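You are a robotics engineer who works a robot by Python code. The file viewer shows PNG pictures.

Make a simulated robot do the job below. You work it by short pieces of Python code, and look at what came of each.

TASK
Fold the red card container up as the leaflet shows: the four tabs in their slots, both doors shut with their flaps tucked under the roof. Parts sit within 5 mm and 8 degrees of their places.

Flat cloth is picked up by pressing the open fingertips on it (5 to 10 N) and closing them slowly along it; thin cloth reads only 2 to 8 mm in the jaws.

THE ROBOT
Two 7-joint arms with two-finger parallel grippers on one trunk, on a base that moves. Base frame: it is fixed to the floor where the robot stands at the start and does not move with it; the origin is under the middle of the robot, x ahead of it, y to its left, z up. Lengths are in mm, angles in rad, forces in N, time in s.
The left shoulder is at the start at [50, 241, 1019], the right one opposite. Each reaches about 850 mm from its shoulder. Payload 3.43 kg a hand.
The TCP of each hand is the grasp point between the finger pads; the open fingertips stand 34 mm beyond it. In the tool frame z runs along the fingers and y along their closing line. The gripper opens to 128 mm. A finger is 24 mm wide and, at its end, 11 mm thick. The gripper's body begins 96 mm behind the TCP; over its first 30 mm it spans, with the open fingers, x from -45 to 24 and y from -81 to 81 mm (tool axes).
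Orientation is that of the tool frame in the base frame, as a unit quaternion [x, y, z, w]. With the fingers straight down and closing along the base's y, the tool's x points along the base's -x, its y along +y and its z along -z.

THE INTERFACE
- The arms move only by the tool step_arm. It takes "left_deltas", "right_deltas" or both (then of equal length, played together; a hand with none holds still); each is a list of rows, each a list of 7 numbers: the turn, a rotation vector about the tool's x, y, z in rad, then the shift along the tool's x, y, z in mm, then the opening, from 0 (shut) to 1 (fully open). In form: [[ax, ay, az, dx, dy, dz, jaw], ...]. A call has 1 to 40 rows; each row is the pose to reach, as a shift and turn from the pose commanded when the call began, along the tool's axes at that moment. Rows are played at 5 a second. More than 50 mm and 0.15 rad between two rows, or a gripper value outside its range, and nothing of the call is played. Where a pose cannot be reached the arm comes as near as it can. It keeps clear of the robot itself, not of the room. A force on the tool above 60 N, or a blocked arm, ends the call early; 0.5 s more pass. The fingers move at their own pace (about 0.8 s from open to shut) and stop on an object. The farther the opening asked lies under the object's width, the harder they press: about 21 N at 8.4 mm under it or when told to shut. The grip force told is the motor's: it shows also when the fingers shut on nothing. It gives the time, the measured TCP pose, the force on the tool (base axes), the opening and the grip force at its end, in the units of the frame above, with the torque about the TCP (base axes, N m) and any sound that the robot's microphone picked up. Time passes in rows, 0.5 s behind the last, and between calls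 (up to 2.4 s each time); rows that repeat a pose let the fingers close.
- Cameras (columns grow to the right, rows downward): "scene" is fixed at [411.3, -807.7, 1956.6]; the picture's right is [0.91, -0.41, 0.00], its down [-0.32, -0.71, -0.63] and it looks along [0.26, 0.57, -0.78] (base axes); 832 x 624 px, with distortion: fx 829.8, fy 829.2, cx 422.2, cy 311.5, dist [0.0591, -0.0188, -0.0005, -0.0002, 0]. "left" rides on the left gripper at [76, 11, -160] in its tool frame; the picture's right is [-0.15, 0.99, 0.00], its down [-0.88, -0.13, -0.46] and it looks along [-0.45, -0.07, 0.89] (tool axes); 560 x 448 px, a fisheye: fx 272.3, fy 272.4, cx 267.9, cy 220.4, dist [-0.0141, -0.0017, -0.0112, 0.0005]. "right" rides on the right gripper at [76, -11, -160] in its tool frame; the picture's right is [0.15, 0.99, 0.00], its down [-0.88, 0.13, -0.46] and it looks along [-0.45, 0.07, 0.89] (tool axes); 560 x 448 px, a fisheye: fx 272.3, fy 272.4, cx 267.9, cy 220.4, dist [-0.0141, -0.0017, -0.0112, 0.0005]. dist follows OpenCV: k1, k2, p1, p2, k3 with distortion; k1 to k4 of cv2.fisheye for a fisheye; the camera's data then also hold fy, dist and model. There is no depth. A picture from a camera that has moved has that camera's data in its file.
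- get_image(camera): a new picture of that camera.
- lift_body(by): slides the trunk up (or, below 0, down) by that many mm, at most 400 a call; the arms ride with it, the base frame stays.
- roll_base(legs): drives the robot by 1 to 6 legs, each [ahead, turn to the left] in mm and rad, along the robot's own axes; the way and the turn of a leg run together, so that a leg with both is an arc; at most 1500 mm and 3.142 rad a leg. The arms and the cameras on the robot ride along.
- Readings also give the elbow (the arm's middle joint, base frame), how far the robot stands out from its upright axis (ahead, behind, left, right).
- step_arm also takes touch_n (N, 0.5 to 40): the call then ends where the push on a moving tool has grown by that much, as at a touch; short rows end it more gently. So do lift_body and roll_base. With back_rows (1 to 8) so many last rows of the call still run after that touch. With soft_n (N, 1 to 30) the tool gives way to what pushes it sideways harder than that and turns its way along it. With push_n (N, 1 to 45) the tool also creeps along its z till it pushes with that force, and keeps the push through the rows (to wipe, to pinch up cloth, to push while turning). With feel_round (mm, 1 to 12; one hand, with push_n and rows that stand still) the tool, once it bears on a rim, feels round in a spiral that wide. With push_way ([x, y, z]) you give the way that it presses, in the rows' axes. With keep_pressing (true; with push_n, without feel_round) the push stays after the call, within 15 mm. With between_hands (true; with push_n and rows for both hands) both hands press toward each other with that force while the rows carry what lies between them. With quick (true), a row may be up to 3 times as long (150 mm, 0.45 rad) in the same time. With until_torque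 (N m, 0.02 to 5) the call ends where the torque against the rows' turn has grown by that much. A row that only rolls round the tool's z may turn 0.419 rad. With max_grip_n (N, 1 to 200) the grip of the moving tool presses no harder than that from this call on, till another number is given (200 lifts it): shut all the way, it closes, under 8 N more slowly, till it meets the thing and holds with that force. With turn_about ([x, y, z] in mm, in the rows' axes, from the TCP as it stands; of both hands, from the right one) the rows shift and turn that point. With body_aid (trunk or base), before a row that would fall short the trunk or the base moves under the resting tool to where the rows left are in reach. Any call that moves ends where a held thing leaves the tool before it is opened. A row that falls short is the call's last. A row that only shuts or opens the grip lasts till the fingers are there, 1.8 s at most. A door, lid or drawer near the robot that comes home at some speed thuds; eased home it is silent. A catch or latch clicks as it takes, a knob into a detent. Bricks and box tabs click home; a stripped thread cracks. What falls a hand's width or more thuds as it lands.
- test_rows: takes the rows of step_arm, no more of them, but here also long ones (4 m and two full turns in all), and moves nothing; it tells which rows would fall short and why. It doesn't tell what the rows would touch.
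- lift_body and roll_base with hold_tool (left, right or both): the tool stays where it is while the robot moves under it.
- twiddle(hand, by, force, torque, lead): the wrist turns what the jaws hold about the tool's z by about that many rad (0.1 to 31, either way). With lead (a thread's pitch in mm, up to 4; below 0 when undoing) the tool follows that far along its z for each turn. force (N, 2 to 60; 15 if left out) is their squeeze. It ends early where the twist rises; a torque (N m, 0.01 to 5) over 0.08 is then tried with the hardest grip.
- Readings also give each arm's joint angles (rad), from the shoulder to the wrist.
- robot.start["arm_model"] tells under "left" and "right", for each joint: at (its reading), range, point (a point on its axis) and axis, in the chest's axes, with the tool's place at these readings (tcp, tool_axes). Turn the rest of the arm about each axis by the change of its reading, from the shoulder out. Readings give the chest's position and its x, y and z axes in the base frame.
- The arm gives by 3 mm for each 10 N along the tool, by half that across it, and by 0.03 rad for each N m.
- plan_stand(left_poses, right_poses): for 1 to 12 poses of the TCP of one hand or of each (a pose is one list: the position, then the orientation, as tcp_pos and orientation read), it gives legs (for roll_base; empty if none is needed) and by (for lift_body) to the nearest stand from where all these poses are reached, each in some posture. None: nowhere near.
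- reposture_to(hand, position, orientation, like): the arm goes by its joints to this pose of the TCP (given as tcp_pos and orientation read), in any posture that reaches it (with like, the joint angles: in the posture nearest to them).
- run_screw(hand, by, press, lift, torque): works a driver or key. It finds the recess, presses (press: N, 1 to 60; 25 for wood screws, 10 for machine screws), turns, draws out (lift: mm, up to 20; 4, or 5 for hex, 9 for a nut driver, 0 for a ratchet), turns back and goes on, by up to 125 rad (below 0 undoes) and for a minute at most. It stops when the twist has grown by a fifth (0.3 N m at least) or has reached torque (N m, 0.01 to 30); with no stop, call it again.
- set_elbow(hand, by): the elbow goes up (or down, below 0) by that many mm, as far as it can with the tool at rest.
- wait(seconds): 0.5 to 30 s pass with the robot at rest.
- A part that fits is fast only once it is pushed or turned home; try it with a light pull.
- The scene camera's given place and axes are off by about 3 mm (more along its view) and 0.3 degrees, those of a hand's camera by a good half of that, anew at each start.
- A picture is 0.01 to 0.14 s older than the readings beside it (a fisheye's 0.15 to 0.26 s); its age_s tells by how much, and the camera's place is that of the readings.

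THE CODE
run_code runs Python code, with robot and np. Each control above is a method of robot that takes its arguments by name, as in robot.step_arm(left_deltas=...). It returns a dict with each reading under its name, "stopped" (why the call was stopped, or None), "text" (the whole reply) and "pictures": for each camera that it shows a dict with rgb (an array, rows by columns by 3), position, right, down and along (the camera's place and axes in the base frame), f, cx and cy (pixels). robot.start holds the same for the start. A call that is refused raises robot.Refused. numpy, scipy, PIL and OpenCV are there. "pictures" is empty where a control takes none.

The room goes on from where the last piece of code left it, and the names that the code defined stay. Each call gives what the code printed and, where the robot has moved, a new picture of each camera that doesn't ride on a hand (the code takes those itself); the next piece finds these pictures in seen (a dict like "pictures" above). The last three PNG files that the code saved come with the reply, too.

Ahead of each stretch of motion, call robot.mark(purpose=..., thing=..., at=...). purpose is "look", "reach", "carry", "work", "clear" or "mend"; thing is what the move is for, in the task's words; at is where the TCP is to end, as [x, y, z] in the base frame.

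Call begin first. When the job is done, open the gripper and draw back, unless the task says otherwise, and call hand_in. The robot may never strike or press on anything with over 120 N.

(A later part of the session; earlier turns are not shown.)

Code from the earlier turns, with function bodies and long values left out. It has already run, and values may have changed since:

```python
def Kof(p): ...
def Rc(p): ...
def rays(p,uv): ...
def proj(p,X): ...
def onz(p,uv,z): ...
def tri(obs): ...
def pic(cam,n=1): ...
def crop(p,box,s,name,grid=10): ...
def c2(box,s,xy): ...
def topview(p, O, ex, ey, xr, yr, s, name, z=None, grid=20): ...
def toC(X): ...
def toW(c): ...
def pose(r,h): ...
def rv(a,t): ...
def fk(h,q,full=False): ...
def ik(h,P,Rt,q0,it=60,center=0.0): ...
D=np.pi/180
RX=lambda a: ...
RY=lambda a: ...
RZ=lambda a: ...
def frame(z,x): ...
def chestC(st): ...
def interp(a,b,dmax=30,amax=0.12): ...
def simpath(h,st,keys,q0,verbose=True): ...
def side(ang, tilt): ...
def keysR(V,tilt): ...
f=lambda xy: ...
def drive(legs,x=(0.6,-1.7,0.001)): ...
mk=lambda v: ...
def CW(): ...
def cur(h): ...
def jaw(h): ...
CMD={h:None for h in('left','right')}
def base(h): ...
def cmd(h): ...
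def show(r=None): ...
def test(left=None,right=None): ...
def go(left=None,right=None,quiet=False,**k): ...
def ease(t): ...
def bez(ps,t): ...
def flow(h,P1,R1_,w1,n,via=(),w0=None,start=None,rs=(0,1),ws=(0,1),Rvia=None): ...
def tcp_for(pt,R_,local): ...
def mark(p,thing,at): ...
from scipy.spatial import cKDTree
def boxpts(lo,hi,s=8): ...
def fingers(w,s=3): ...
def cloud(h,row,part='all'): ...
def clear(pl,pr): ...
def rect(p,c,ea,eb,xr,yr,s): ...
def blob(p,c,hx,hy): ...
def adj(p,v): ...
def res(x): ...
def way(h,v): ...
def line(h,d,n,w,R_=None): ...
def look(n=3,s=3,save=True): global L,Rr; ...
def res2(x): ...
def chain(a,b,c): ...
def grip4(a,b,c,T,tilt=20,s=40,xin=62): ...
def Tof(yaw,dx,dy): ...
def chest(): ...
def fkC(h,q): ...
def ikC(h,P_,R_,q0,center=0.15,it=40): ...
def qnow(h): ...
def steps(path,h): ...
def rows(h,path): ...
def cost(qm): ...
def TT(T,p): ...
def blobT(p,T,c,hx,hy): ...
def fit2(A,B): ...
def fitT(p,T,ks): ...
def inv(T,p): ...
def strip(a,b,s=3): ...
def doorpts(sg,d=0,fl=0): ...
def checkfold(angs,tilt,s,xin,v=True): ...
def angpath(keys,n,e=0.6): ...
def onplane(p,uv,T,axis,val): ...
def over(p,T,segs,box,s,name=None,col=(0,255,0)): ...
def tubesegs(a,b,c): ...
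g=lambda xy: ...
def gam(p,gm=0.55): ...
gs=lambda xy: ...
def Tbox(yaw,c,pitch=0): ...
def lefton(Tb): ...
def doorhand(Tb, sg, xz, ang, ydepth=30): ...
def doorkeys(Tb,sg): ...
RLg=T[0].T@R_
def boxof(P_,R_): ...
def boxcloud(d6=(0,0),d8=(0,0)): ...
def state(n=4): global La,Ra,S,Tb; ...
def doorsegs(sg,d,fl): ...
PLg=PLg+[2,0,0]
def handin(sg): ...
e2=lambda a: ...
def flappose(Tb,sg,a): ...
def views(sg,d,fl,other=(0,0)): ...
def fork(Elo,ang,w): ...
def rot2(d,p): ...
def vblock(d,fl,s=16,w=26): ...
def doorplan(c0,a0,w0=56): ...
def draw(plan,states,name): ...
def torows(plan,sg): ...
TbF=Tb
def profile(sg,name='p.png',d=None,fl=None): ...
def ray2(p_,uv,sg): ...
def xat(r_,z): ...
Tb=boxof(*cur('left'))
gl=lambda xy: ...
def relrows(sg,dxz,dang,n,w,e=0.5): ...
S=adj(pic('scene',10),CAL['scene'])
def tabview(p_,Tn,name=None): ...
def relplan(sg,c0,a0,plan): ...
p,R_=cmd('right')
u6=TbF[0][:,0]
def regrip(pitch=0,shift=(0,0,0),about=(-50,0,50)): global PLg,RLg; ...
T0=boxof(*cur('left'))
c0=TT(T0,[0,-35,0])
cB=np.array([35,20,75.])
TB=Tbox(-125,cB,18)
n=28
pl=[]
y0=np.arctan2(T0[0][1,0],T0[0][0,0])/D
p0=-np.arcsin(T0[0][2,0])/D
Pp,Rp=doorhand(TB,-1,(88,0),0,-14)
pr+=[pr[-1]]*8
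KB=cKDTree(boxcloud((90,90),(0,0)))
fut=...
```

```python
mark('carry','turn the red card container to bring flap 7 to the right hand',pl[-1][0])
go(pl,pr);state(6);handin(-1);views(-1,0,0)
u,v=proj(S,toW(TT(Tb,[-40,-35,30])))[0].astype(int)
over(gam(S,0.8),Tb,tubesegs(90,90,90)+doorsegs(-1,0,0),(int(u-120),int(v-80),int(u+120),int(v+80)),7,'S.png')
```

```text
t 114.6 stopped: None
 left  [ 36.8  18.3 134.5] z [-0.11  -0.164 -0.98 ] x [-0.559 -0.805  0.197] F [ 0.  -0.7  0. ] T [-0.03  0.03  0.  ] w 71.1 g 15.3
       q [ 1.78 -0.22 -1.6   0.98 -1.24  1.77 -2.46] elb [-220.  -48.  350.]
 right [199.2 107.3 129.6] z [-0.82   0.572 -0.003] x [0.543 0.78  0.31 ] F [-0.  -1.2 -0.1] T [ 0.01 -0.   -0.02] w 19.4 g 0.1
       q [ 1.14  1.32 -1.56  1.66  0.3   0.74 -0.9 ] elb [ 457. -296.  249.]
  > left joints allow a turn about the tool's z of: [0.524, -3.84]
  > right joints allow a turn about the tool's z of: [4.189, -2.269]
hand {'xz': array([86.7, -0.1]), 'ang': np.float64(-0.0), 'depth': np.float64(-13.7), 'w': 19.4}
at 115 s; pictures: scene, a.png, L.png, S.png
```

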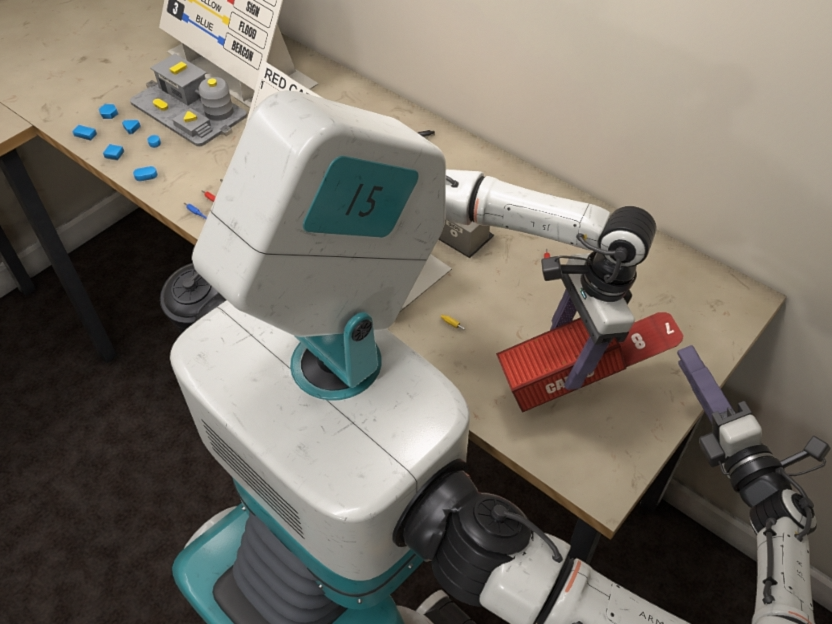

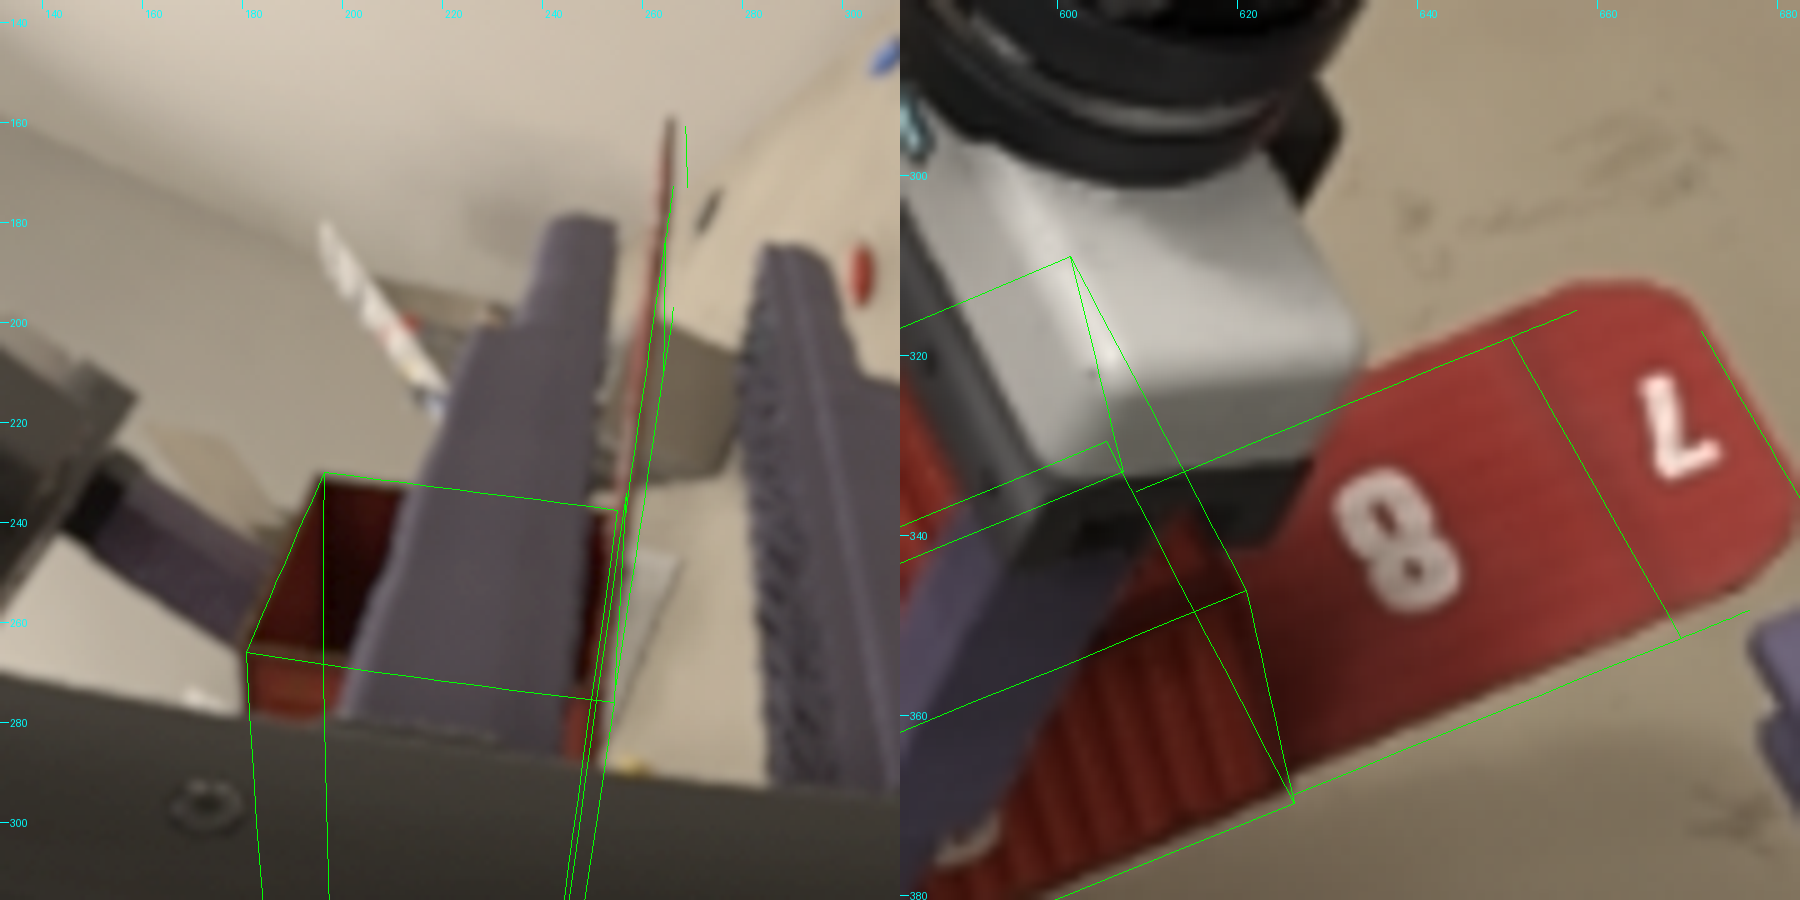

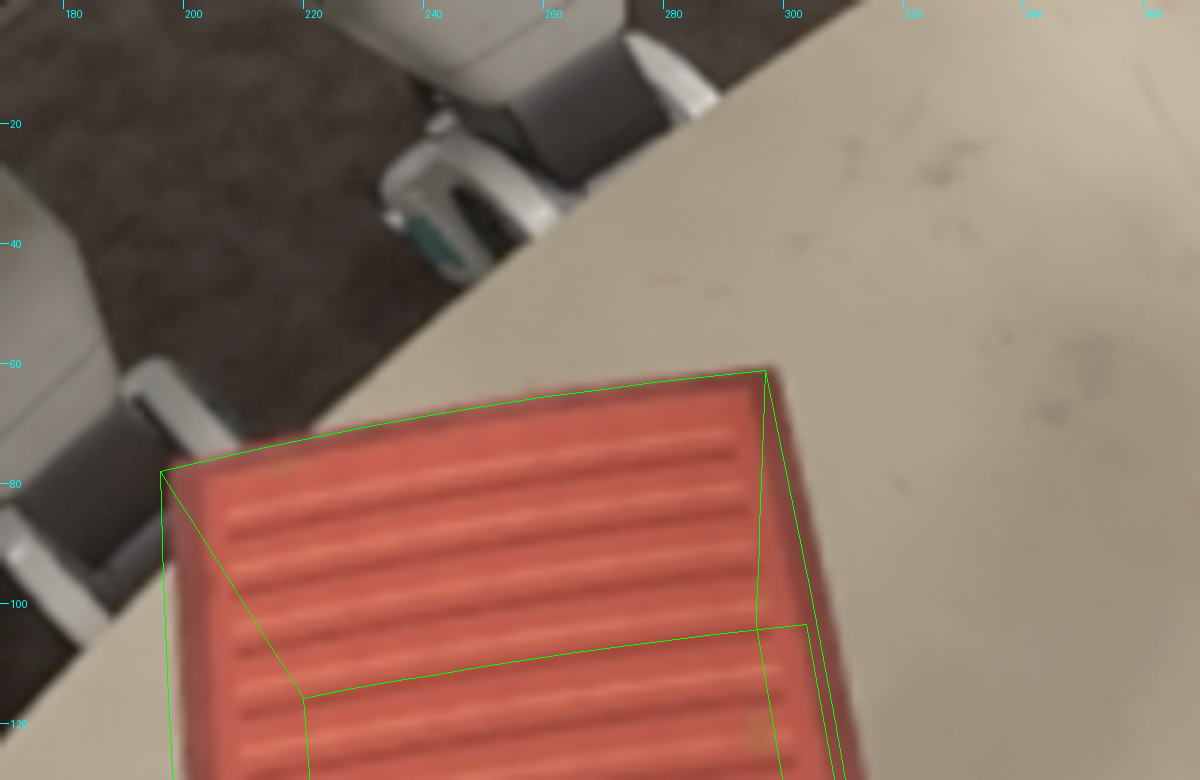

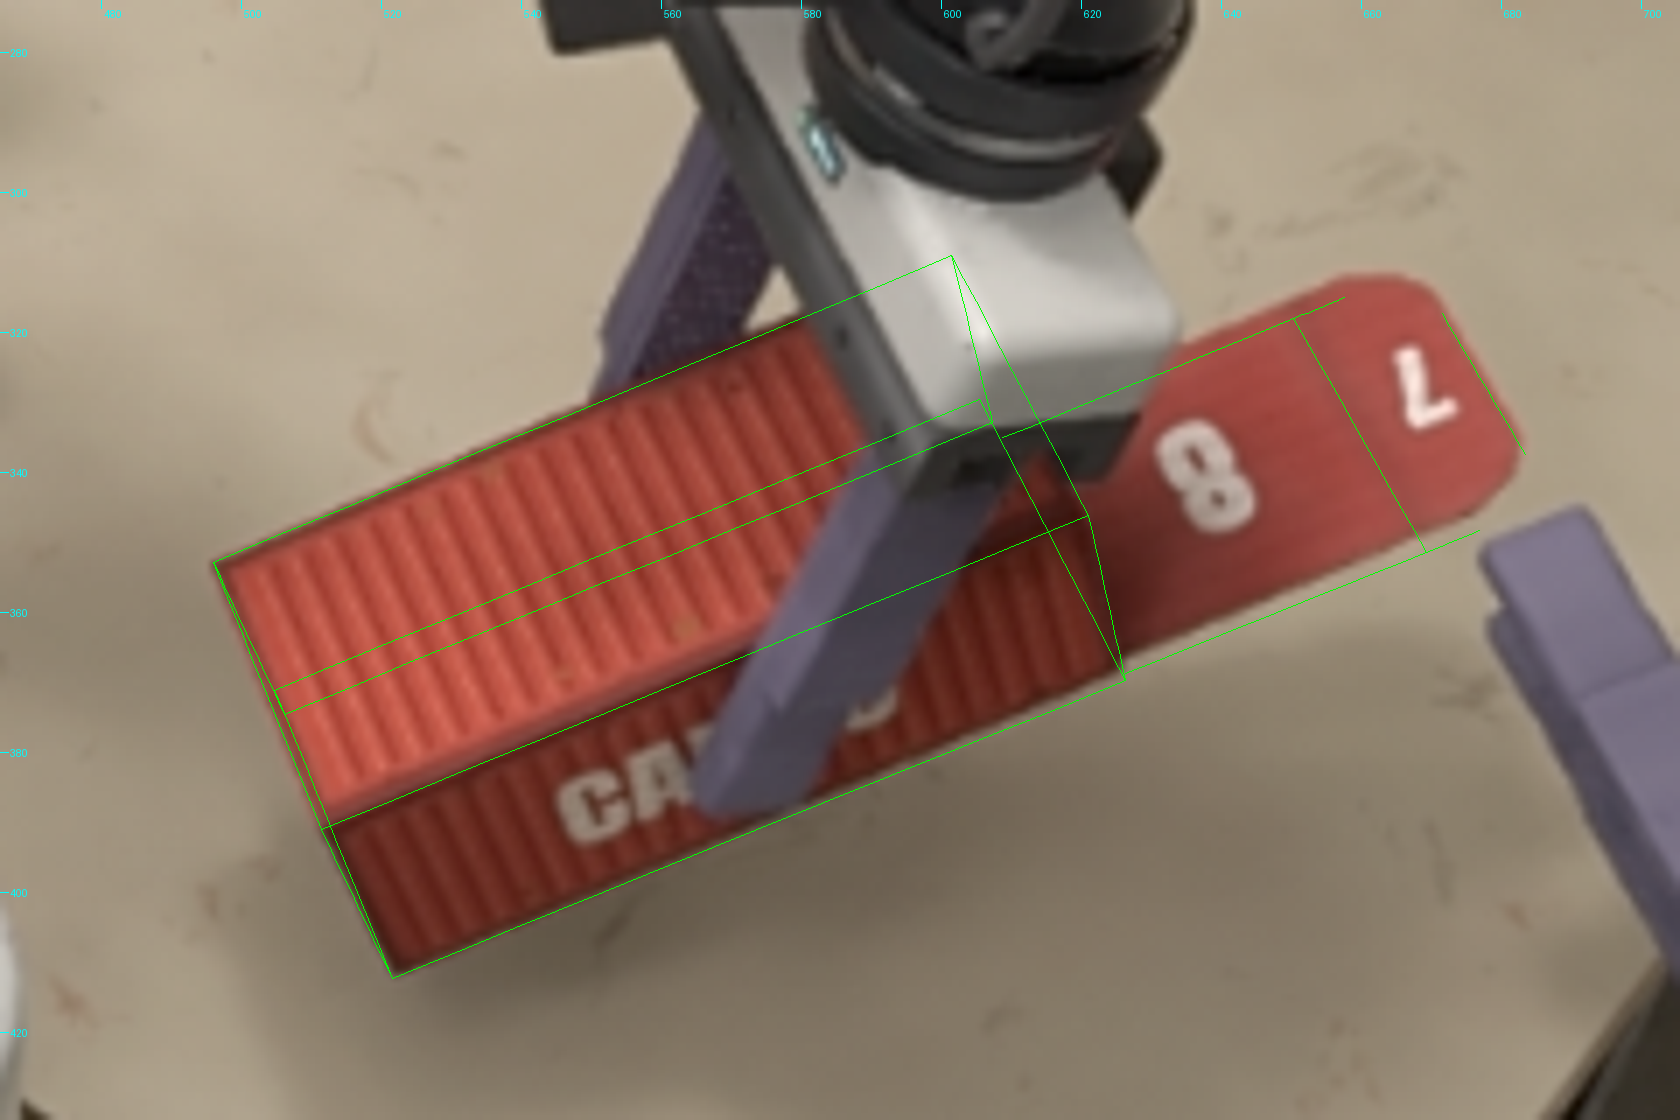

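```python
regrip(0.6,(0,-1,0),(85,0,30));Tb=boxof(*cur('left'));TbF=Tb
CMD['right']=None
P1,R1_=flappose(Tb,-1,0)
pr=flow('right',P1,R1_,14,6,via=[P1-30*R1_[:,2]],w0=20,ws=(0.5,0.6))
mark('reach','flap 7',P1)
go(right=pr,quiet=True);handin(-1)
pr=[(*cmd('right'),0)]+[(*flappose(Tb,-1,102*(0.6*ease(i/17)+0.4*i/17)),0) for i in range(1,18)]
pr+=[(*pr[-1][:2],36)]+[(*doorhand(Tb,-1,(66+2.5*i,20.5),100-i*2.0),56) for i in range(1,3)]
print(steps(pr,'right'))
mark('work','step 7: fold flap 7 up',pr[-1][0])
go(right=pr,max_grip_n=4)
state();handin(-1);views(-1,0,54)
```

```text
hand {'xz': array([88.2,  0.1]), 'ang': np.float64(-0.3), 'depth': np.float64(29.6), 'w': 13.3}
(np.float64(4.297789340268121), np.float64(0.14044356613241912))
t 121.6 stopped: None
 left  [ 36.5  18.6 134.4] z [-0.107 -0.166 -0.98 ] x [-0.561 -0.804  0.197] F [-0.9 -0.2  0. ] T [ 0.   -0.02 -0.05] w 71.1 g 16.5
       q [ 1.77 -0.22 -1.6   0.98 -1.24  1.77 -2.47] elb [-219.  -53.  346.]
 right [149.7 115.4 148.3] z [-0.822  0.57   0.004] x [-0.235 -0.347  0.908] F [0.1 0.3 0.8] T [ 0.02 -0.03 -0.02] w 55.7 g 0.1
       q [ 0.84  1.24 -1.14  1.77  0.09  0.56 -2.42] elb [ 451. -292.  218.]
  > right joints allow a turn about the tool's z of: [5.934, -1.396]
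hand {'xz': array([71.6, 22.1]), 'ang': np.float64(96.1), 'depth': np.float64(30.3), 'w': 55.7}
at 122 s; pictures: scene, a.png, L.png
```

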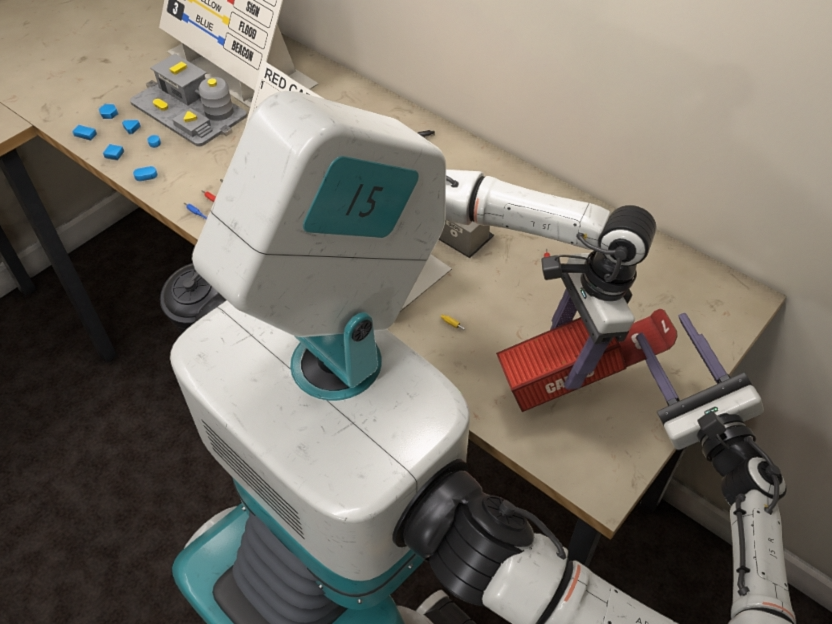

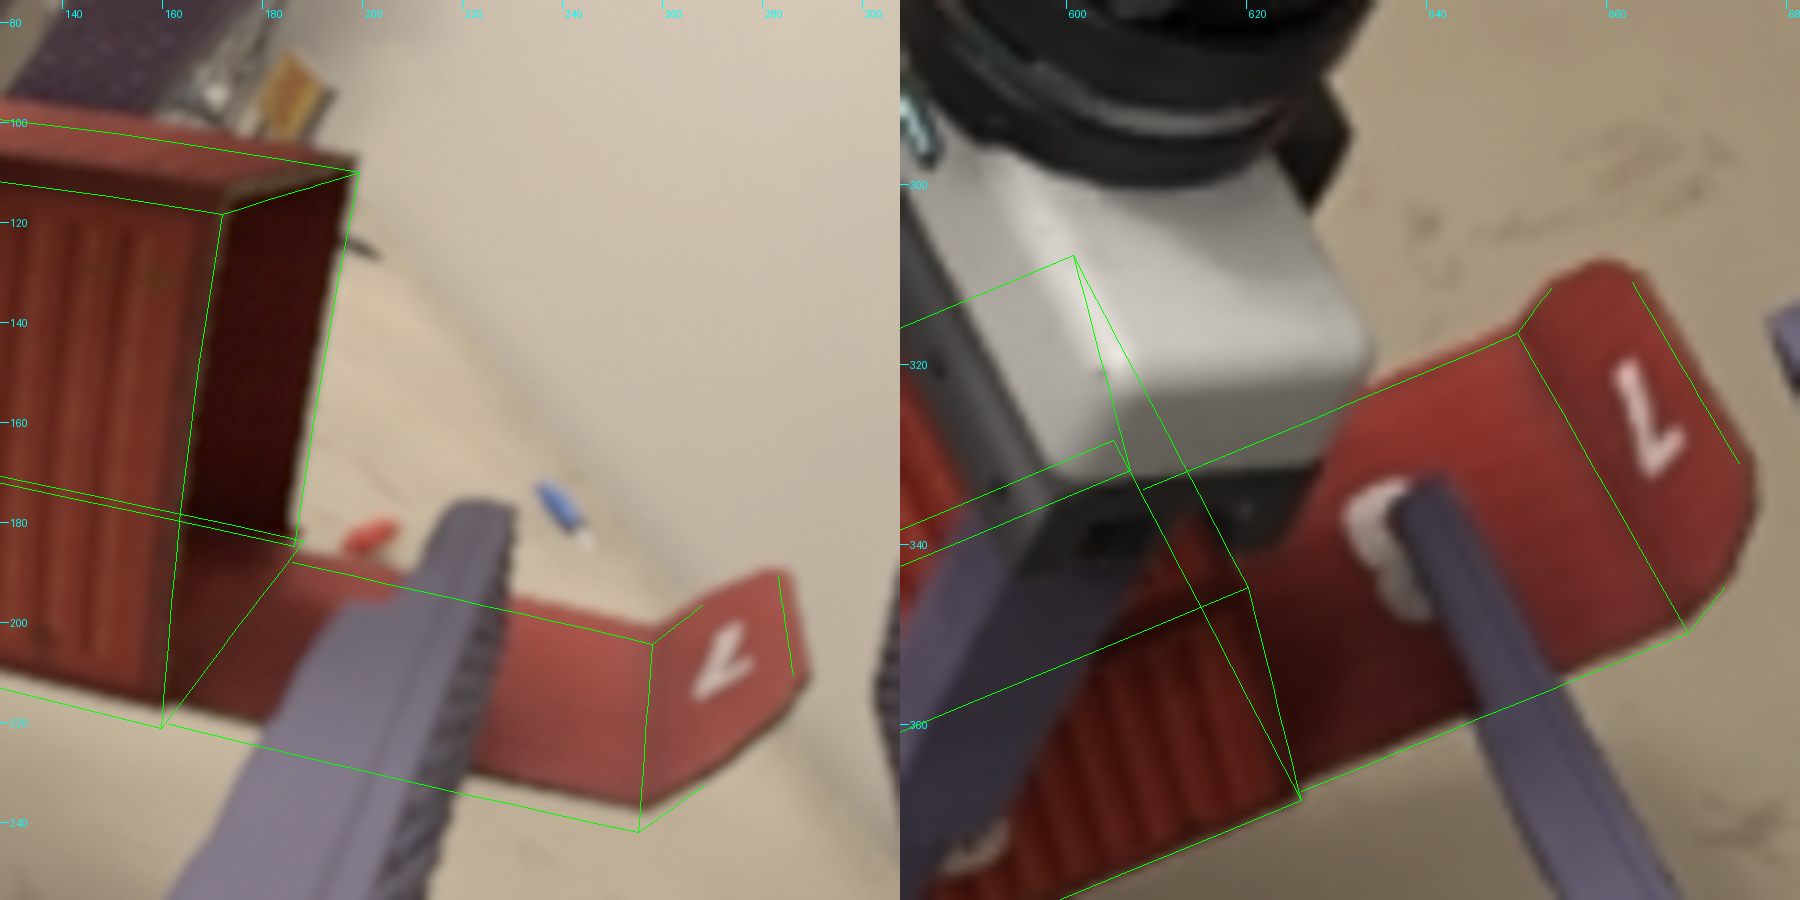

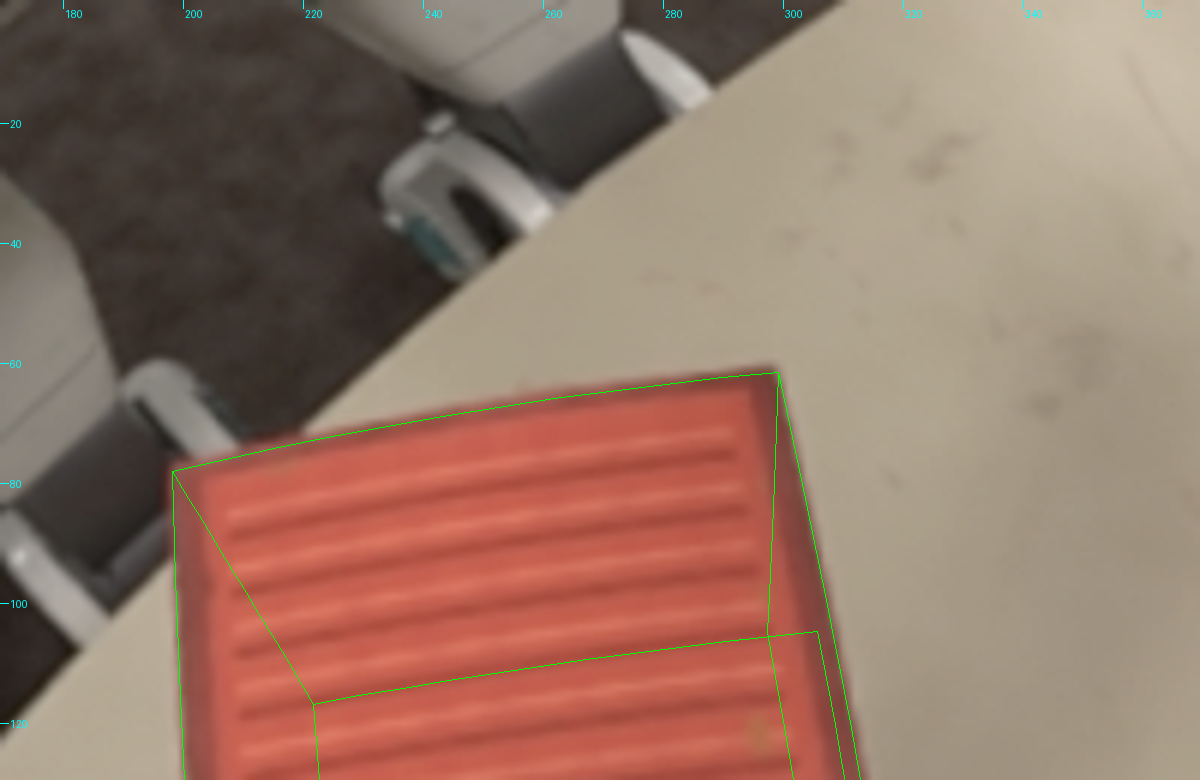

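```python
plan=doorplan((71,20.5),96)
for k in range(7): c,a,w=plan[-7+k];plan[-7+k]=(c+np.array([-1.5,-2])*(k+1)/7,a,w)
pr=torows(plan,-1);print(steps(pr,'right'));o=clear(None,pr)
mark('work','step 8: raise door 8 with flap 7 bent',pr[-1][0])
go(right=pr,max_grip_n=200);state();handin(-1);print(plan[-1]);profile(-1);views(-1,58,108)
```

```text
(np.float64(6.663104990663181), np.float64(0.13875792891994432))
clear hh,leafL,leafR,bodyL,bodyR,zL,zR [ 40.5 239.9 359.7 223.2  64.   98.4  64. ] [25  0 29  0 12  0 12]
t 128.0 stopped: None
 left  [ 36.4  19.8 133.3] z [-0.112 -0.167 -0.98 ] x [-0.562 -0.802  0.201] F [-0.6 -0.6 -2.6] T [-0.07  0.15 -0.01] w 71.1 g 16.3
       q [ 1.77 -0.23 -1.6   0.97 -1.23  1.78 -2.47] elb [-217.  -51.  348.]
 right [122.8  77.3 164.8] z [-0.816  0.578  0.002] x [0.517 0.728 0.451] F [-0.4  1.2  2.7] T [-0.    0.01 -0.02] w 26.3 g 0.6
       q [ 1.09  1.35 -1.44  1.98  0.38  0.45 -1.13] elb [ 458. -309.  250.]
  > right joints allow a turn about the tool's z of: [4.538, -3.142]
hand {'xz': array([32.6, 54.2]), 'ang': np.float64(8.4), 'depth': np.float64(30.0), 'w': 26.3}
(array([33.349, 50.069]), np.float64(8.405955773323456), 26)
at 128 s; pictures: scene, p.png, a.png, L.png
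```

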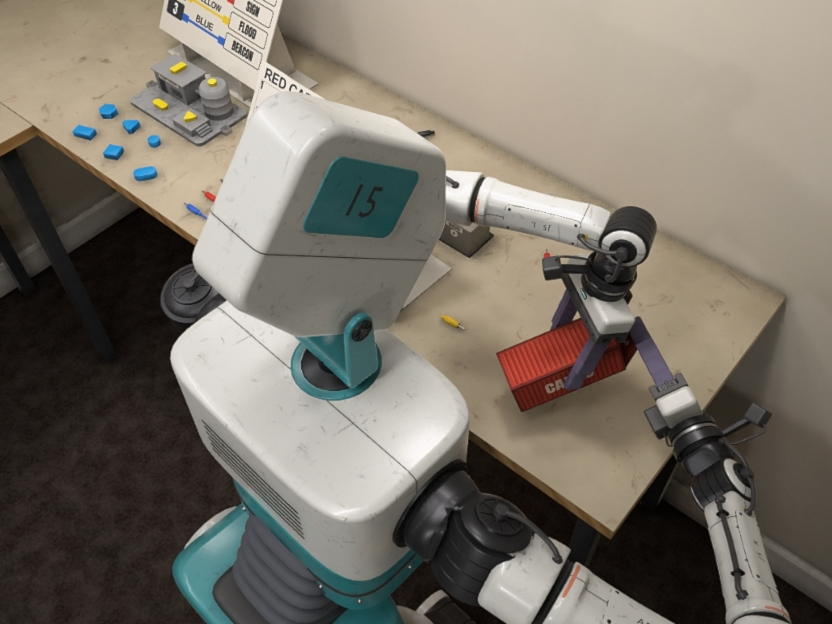

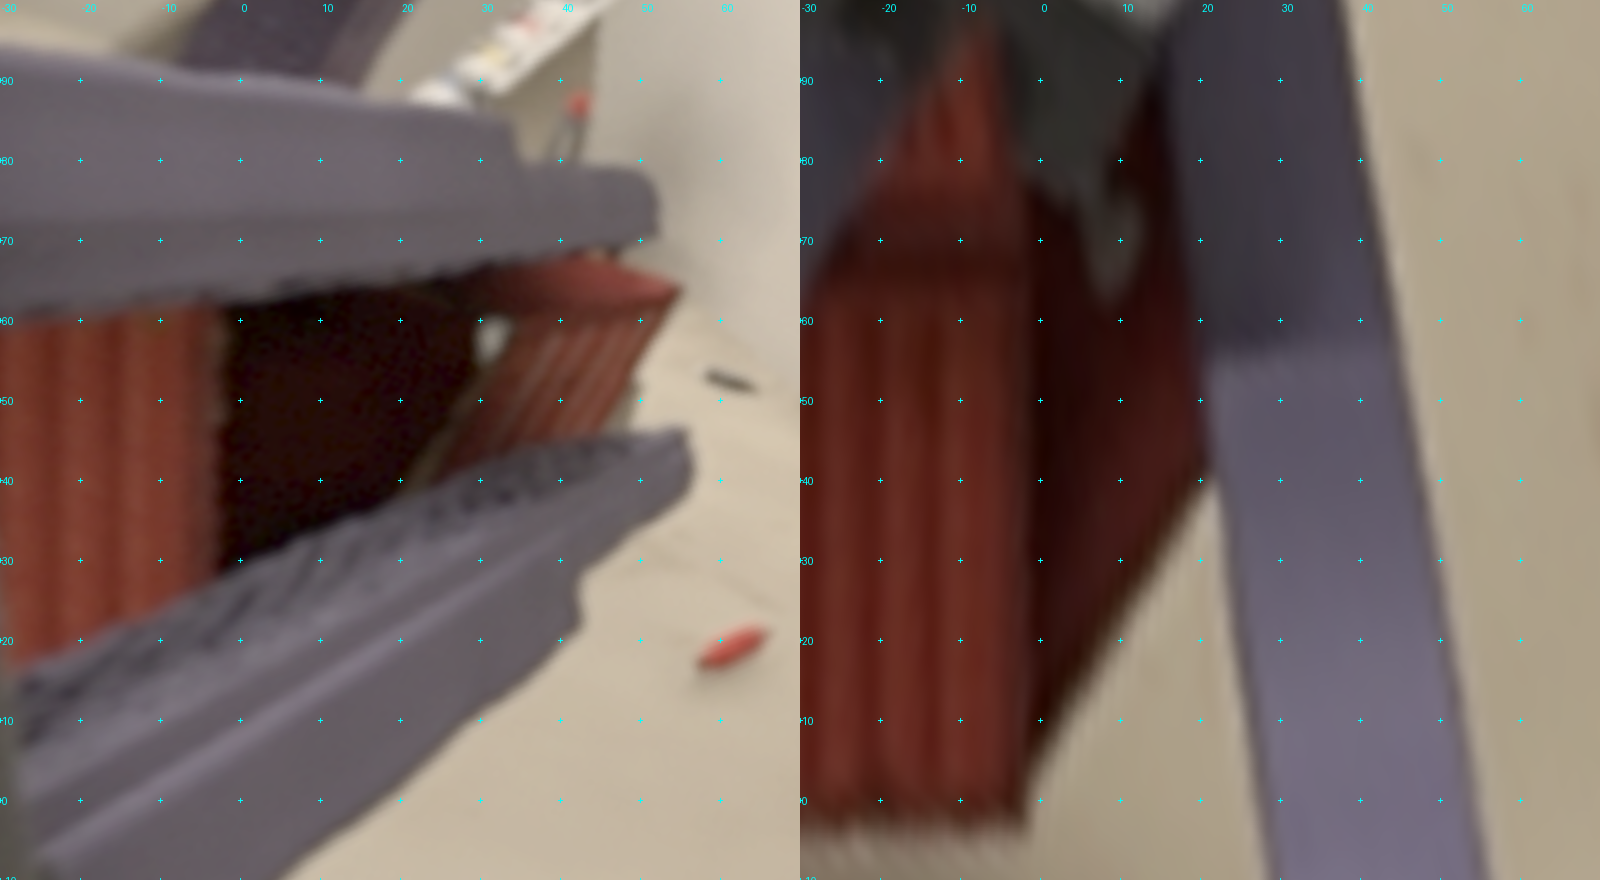

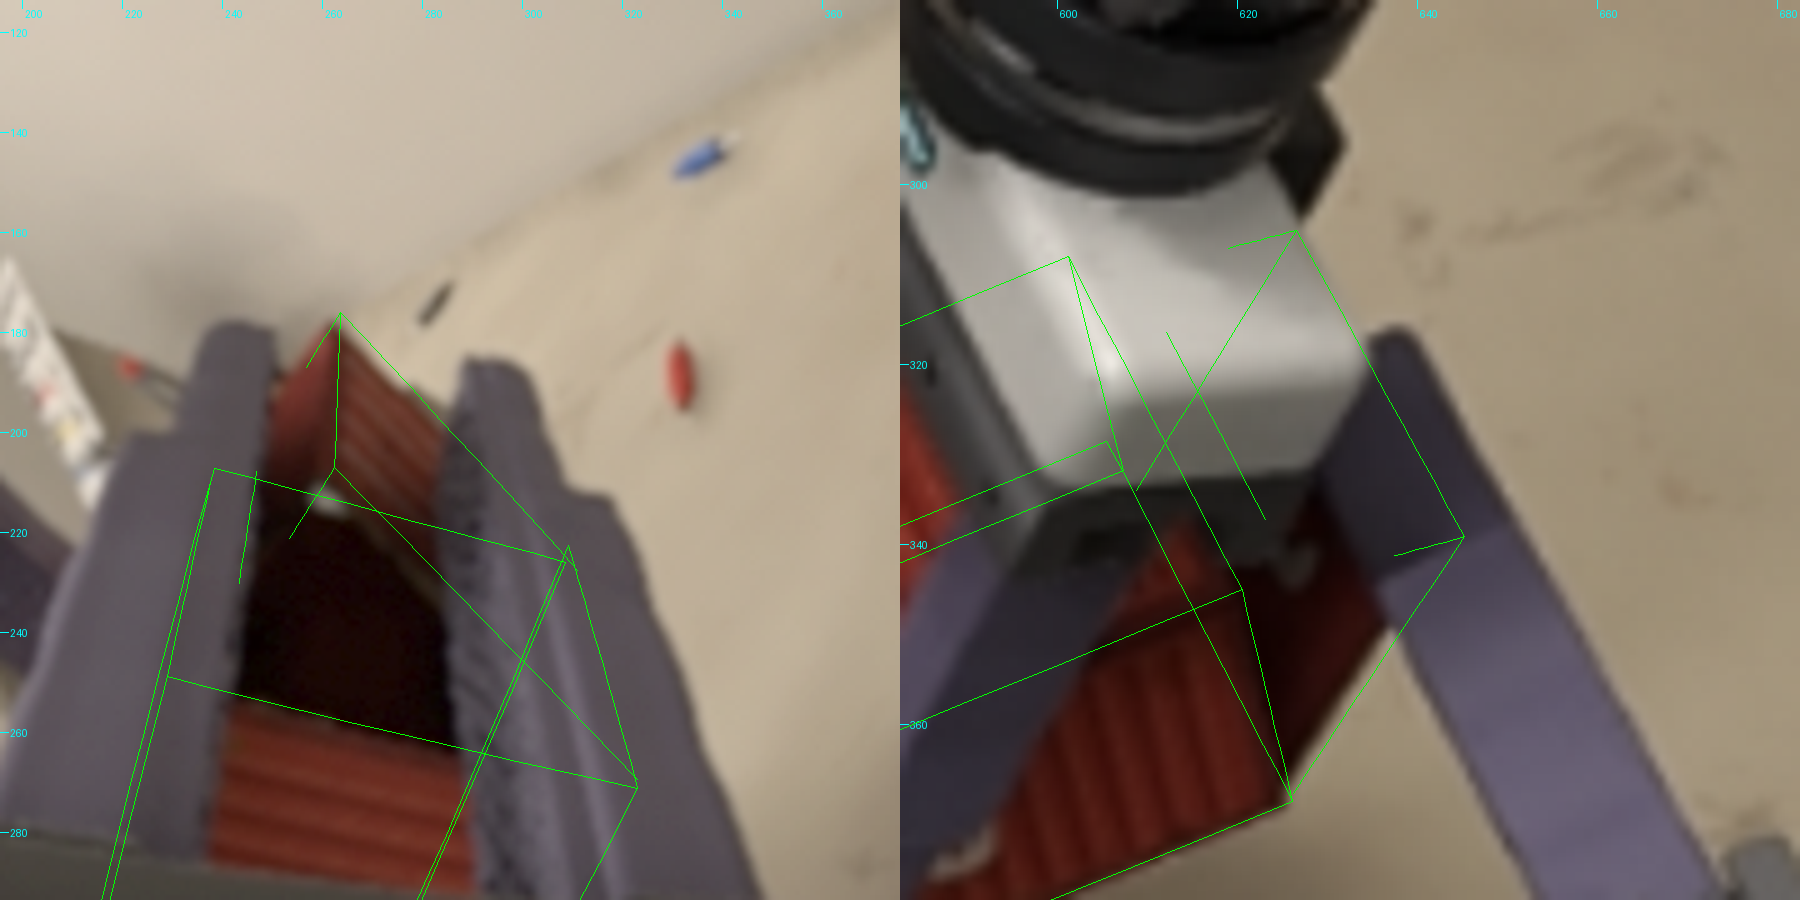

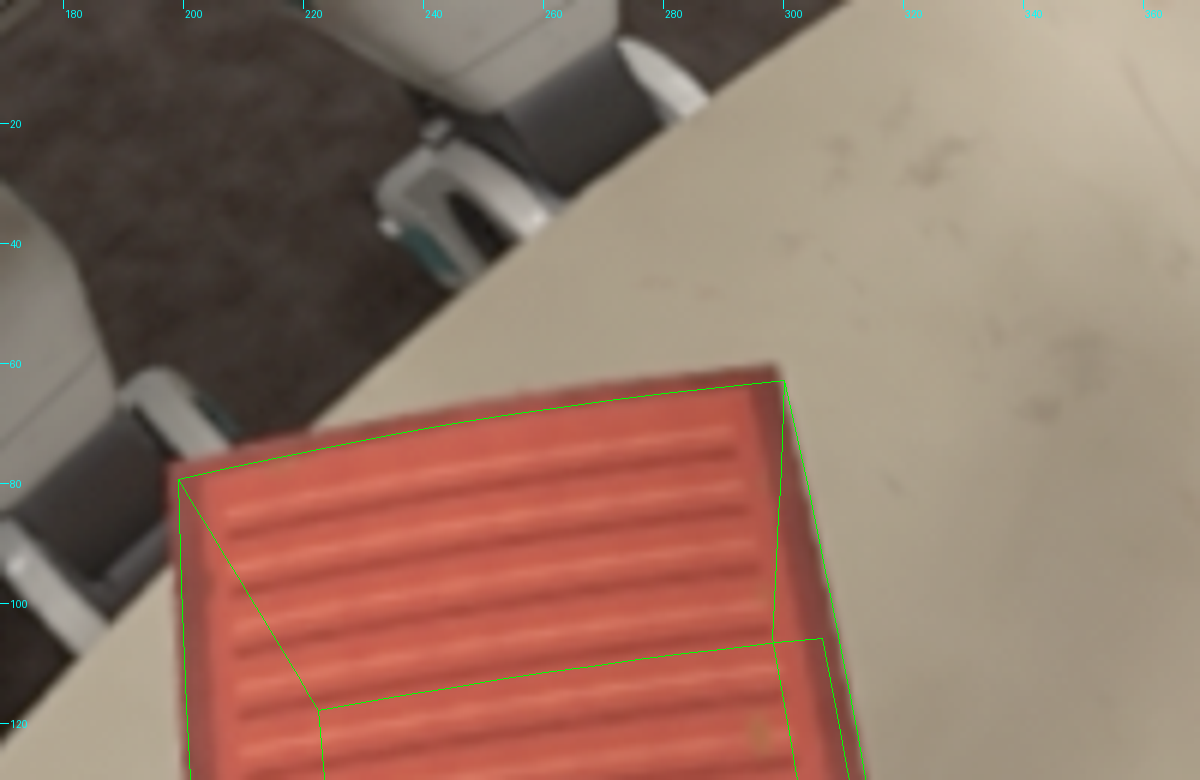

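```python
plan=[fork(rot2(d,(rho,-1.25)),a,26) for d,rho,a in[(61,46.2,9),(61.3,44.3,10),(62.5,42.8,11),(65.5,42.3,12.5),(69.5,42.3,14.3),(73,42.8,15.5),(74.8,47,15),(75.3,52,13.5),(76.8,56.5,11.5),(80,58.5,9.5),(84,58.5,7.5),(88,58,6)]]
pr=relplan(-1,np.array([34.4,55.5]),8.4,plan);o=clear(None,pr)
mark('work','step 8: shut door 8, flap 7 under the roof',pr[-1][0])
go(right=pr,touch_n=7);state();handin(-1);profile(-1);views(-1,86,92)
```

```text
clear hh,leafL,leafR,bodyL,bodyR,zL,zR [ 23.9 240.4 344.4 222.2  75.8  97.4  75.8] [11  0 11  0  2  0  2]
t 130.9 stopped: None
 left  [ 36.4  17.9 133.6] z [-0.108 -0.163 -0.981] x [-0.564 -0.802  0.195] F [-2.4 -3.2  0.5] T [ 0.08 -0.09 -0.08] w 71.1 g 16.5
       q [ 1.78 -0.22 -1.6   0.99 -1.24  1.77 -2.47] elb [-220.  -47.  346.]
 right [109.3  58.7 173. ] z [-0.816  0.578  0.002] x [0.526 0.741 0.417] F [ 2.9  3.  -0.9] T [ 0.06 -0.06 -0.04] w 26.4 g 0.8
       q [ 1.05  1.4  -1.41  2.08  0.42  0.4  -1.15] elb [ 461. -320.  253.]
  > right joints allow a turn about the tool's z of: [4.538, -3.142]
hand {'xz': array([14.8, 68. ]), 'ang': np.float64(5.8), 'depth': np.float64(31.4), 'w': 26.4}
at 131 s; pictures: scene, p.png, a.png, L.png
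```

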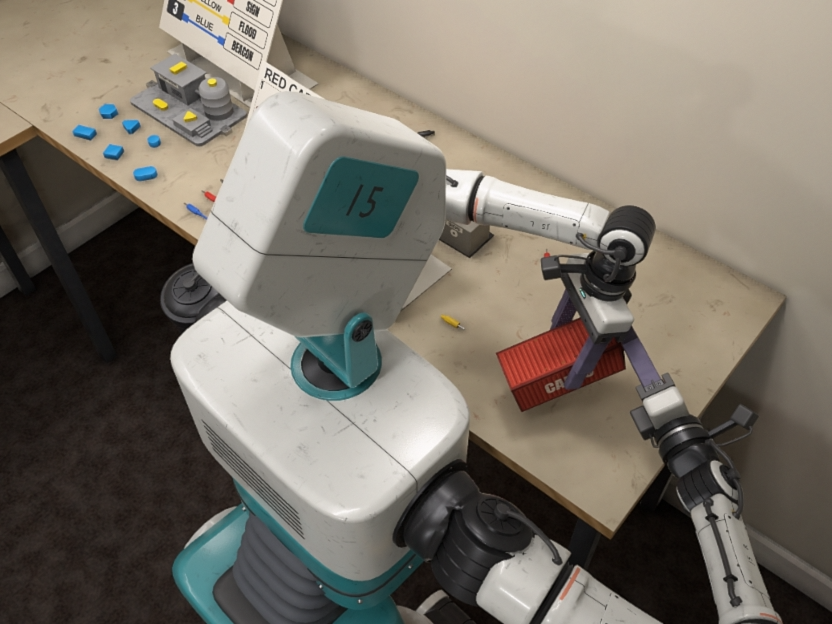

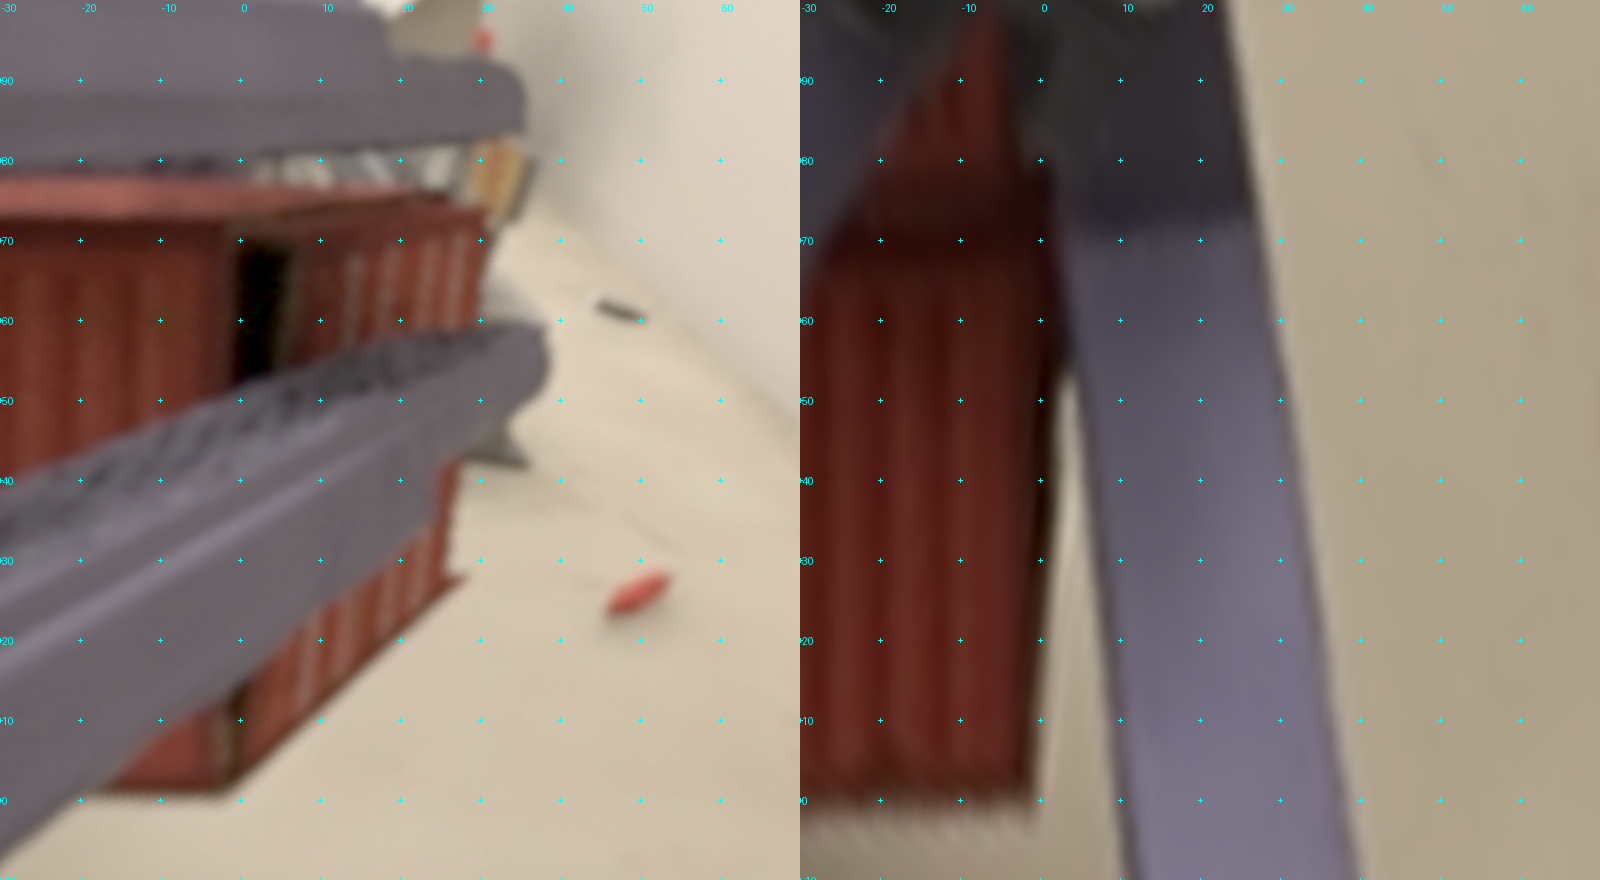

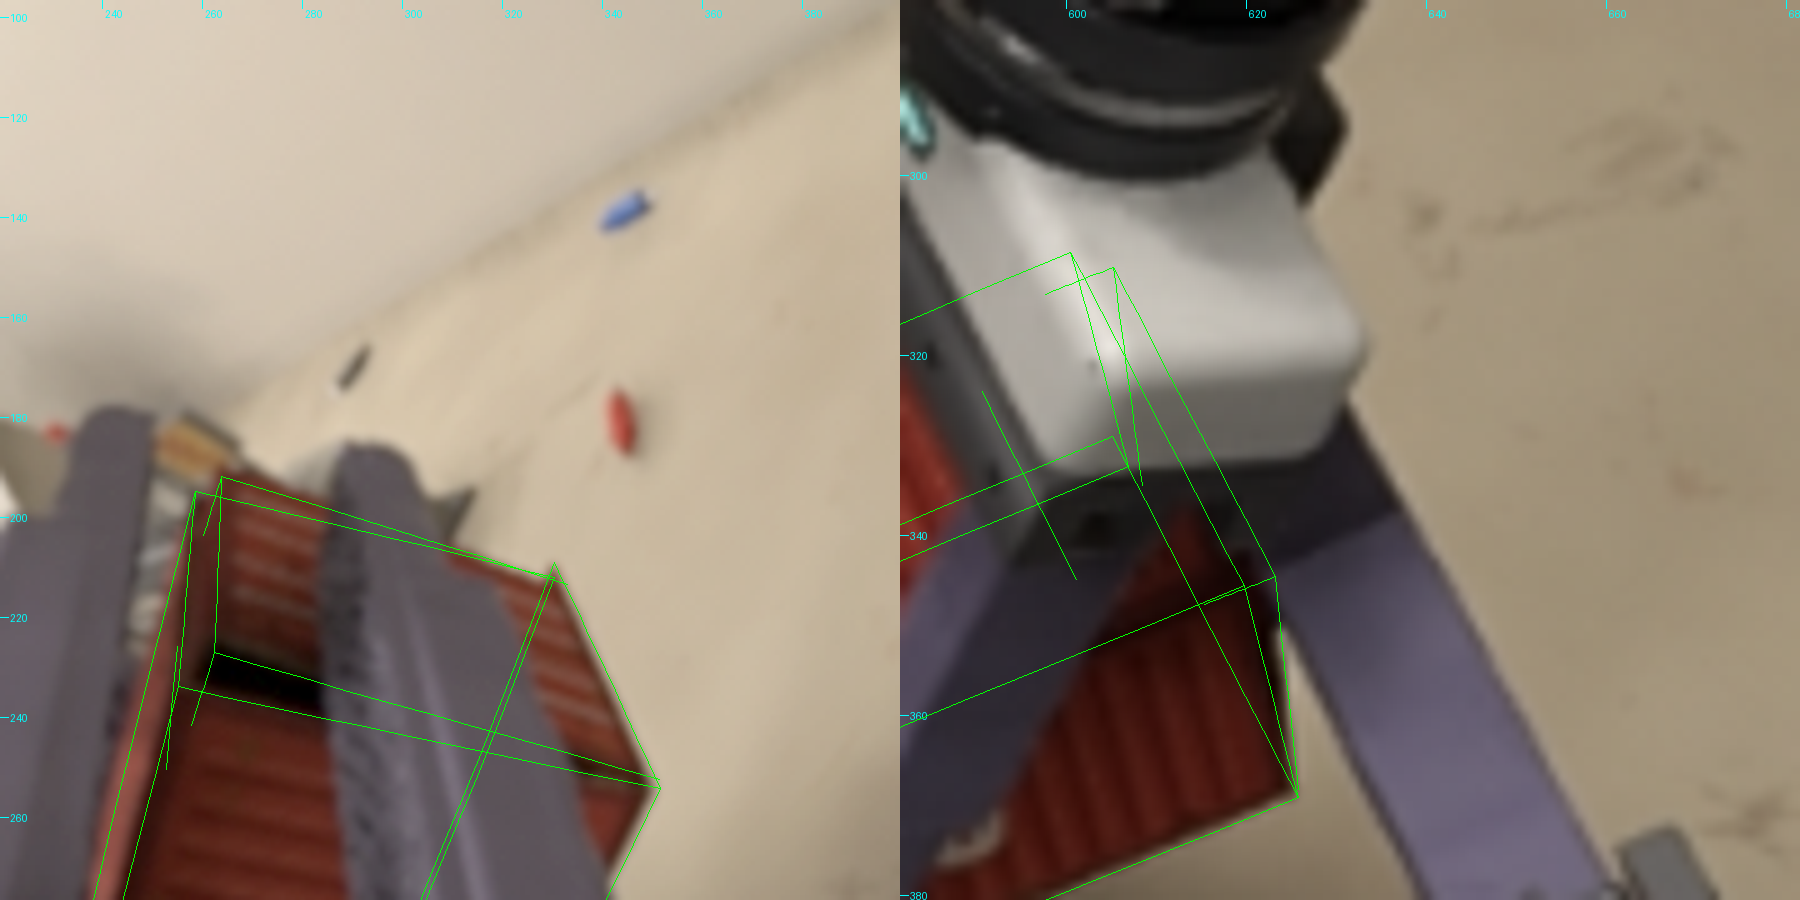

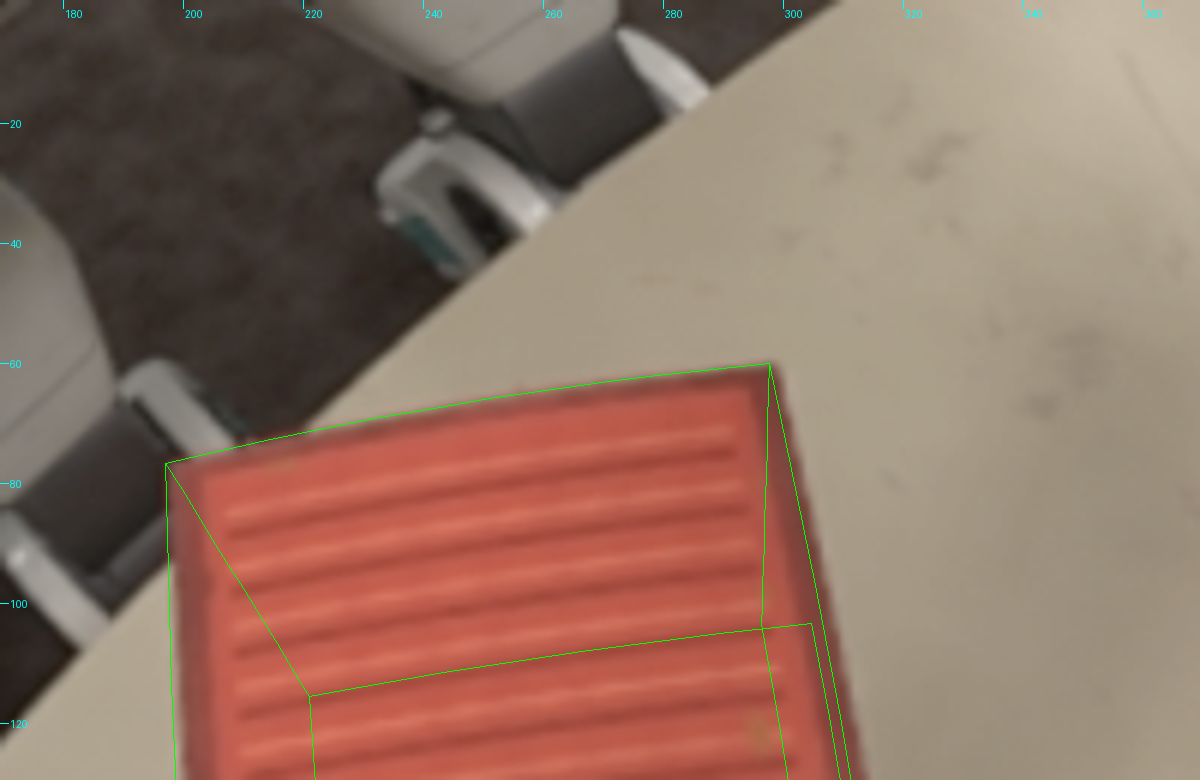

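```python
rows=relrows(-1,(-6.5,0),-1,5,26,e=0.3)
mark('work','door 8',rows[-1][0])
r=go(right=rows,touch_n=6)
state(); profile(-1); views(-1,90,90)
```

```text
Traceback (most recent call last):
  File "code62", line 3, in <module>
    r=go(right=rows,touch_n=6)
  File "code11", line 33, in go
    kw={h+'_deltas':rows(h,p) for h,p in(('left',left),('right',right)) if p}
                    ~~~~^^^^^
TypeError: 'list' object is not callable
at 131 s; pictures: none, as the robot has not moved
```

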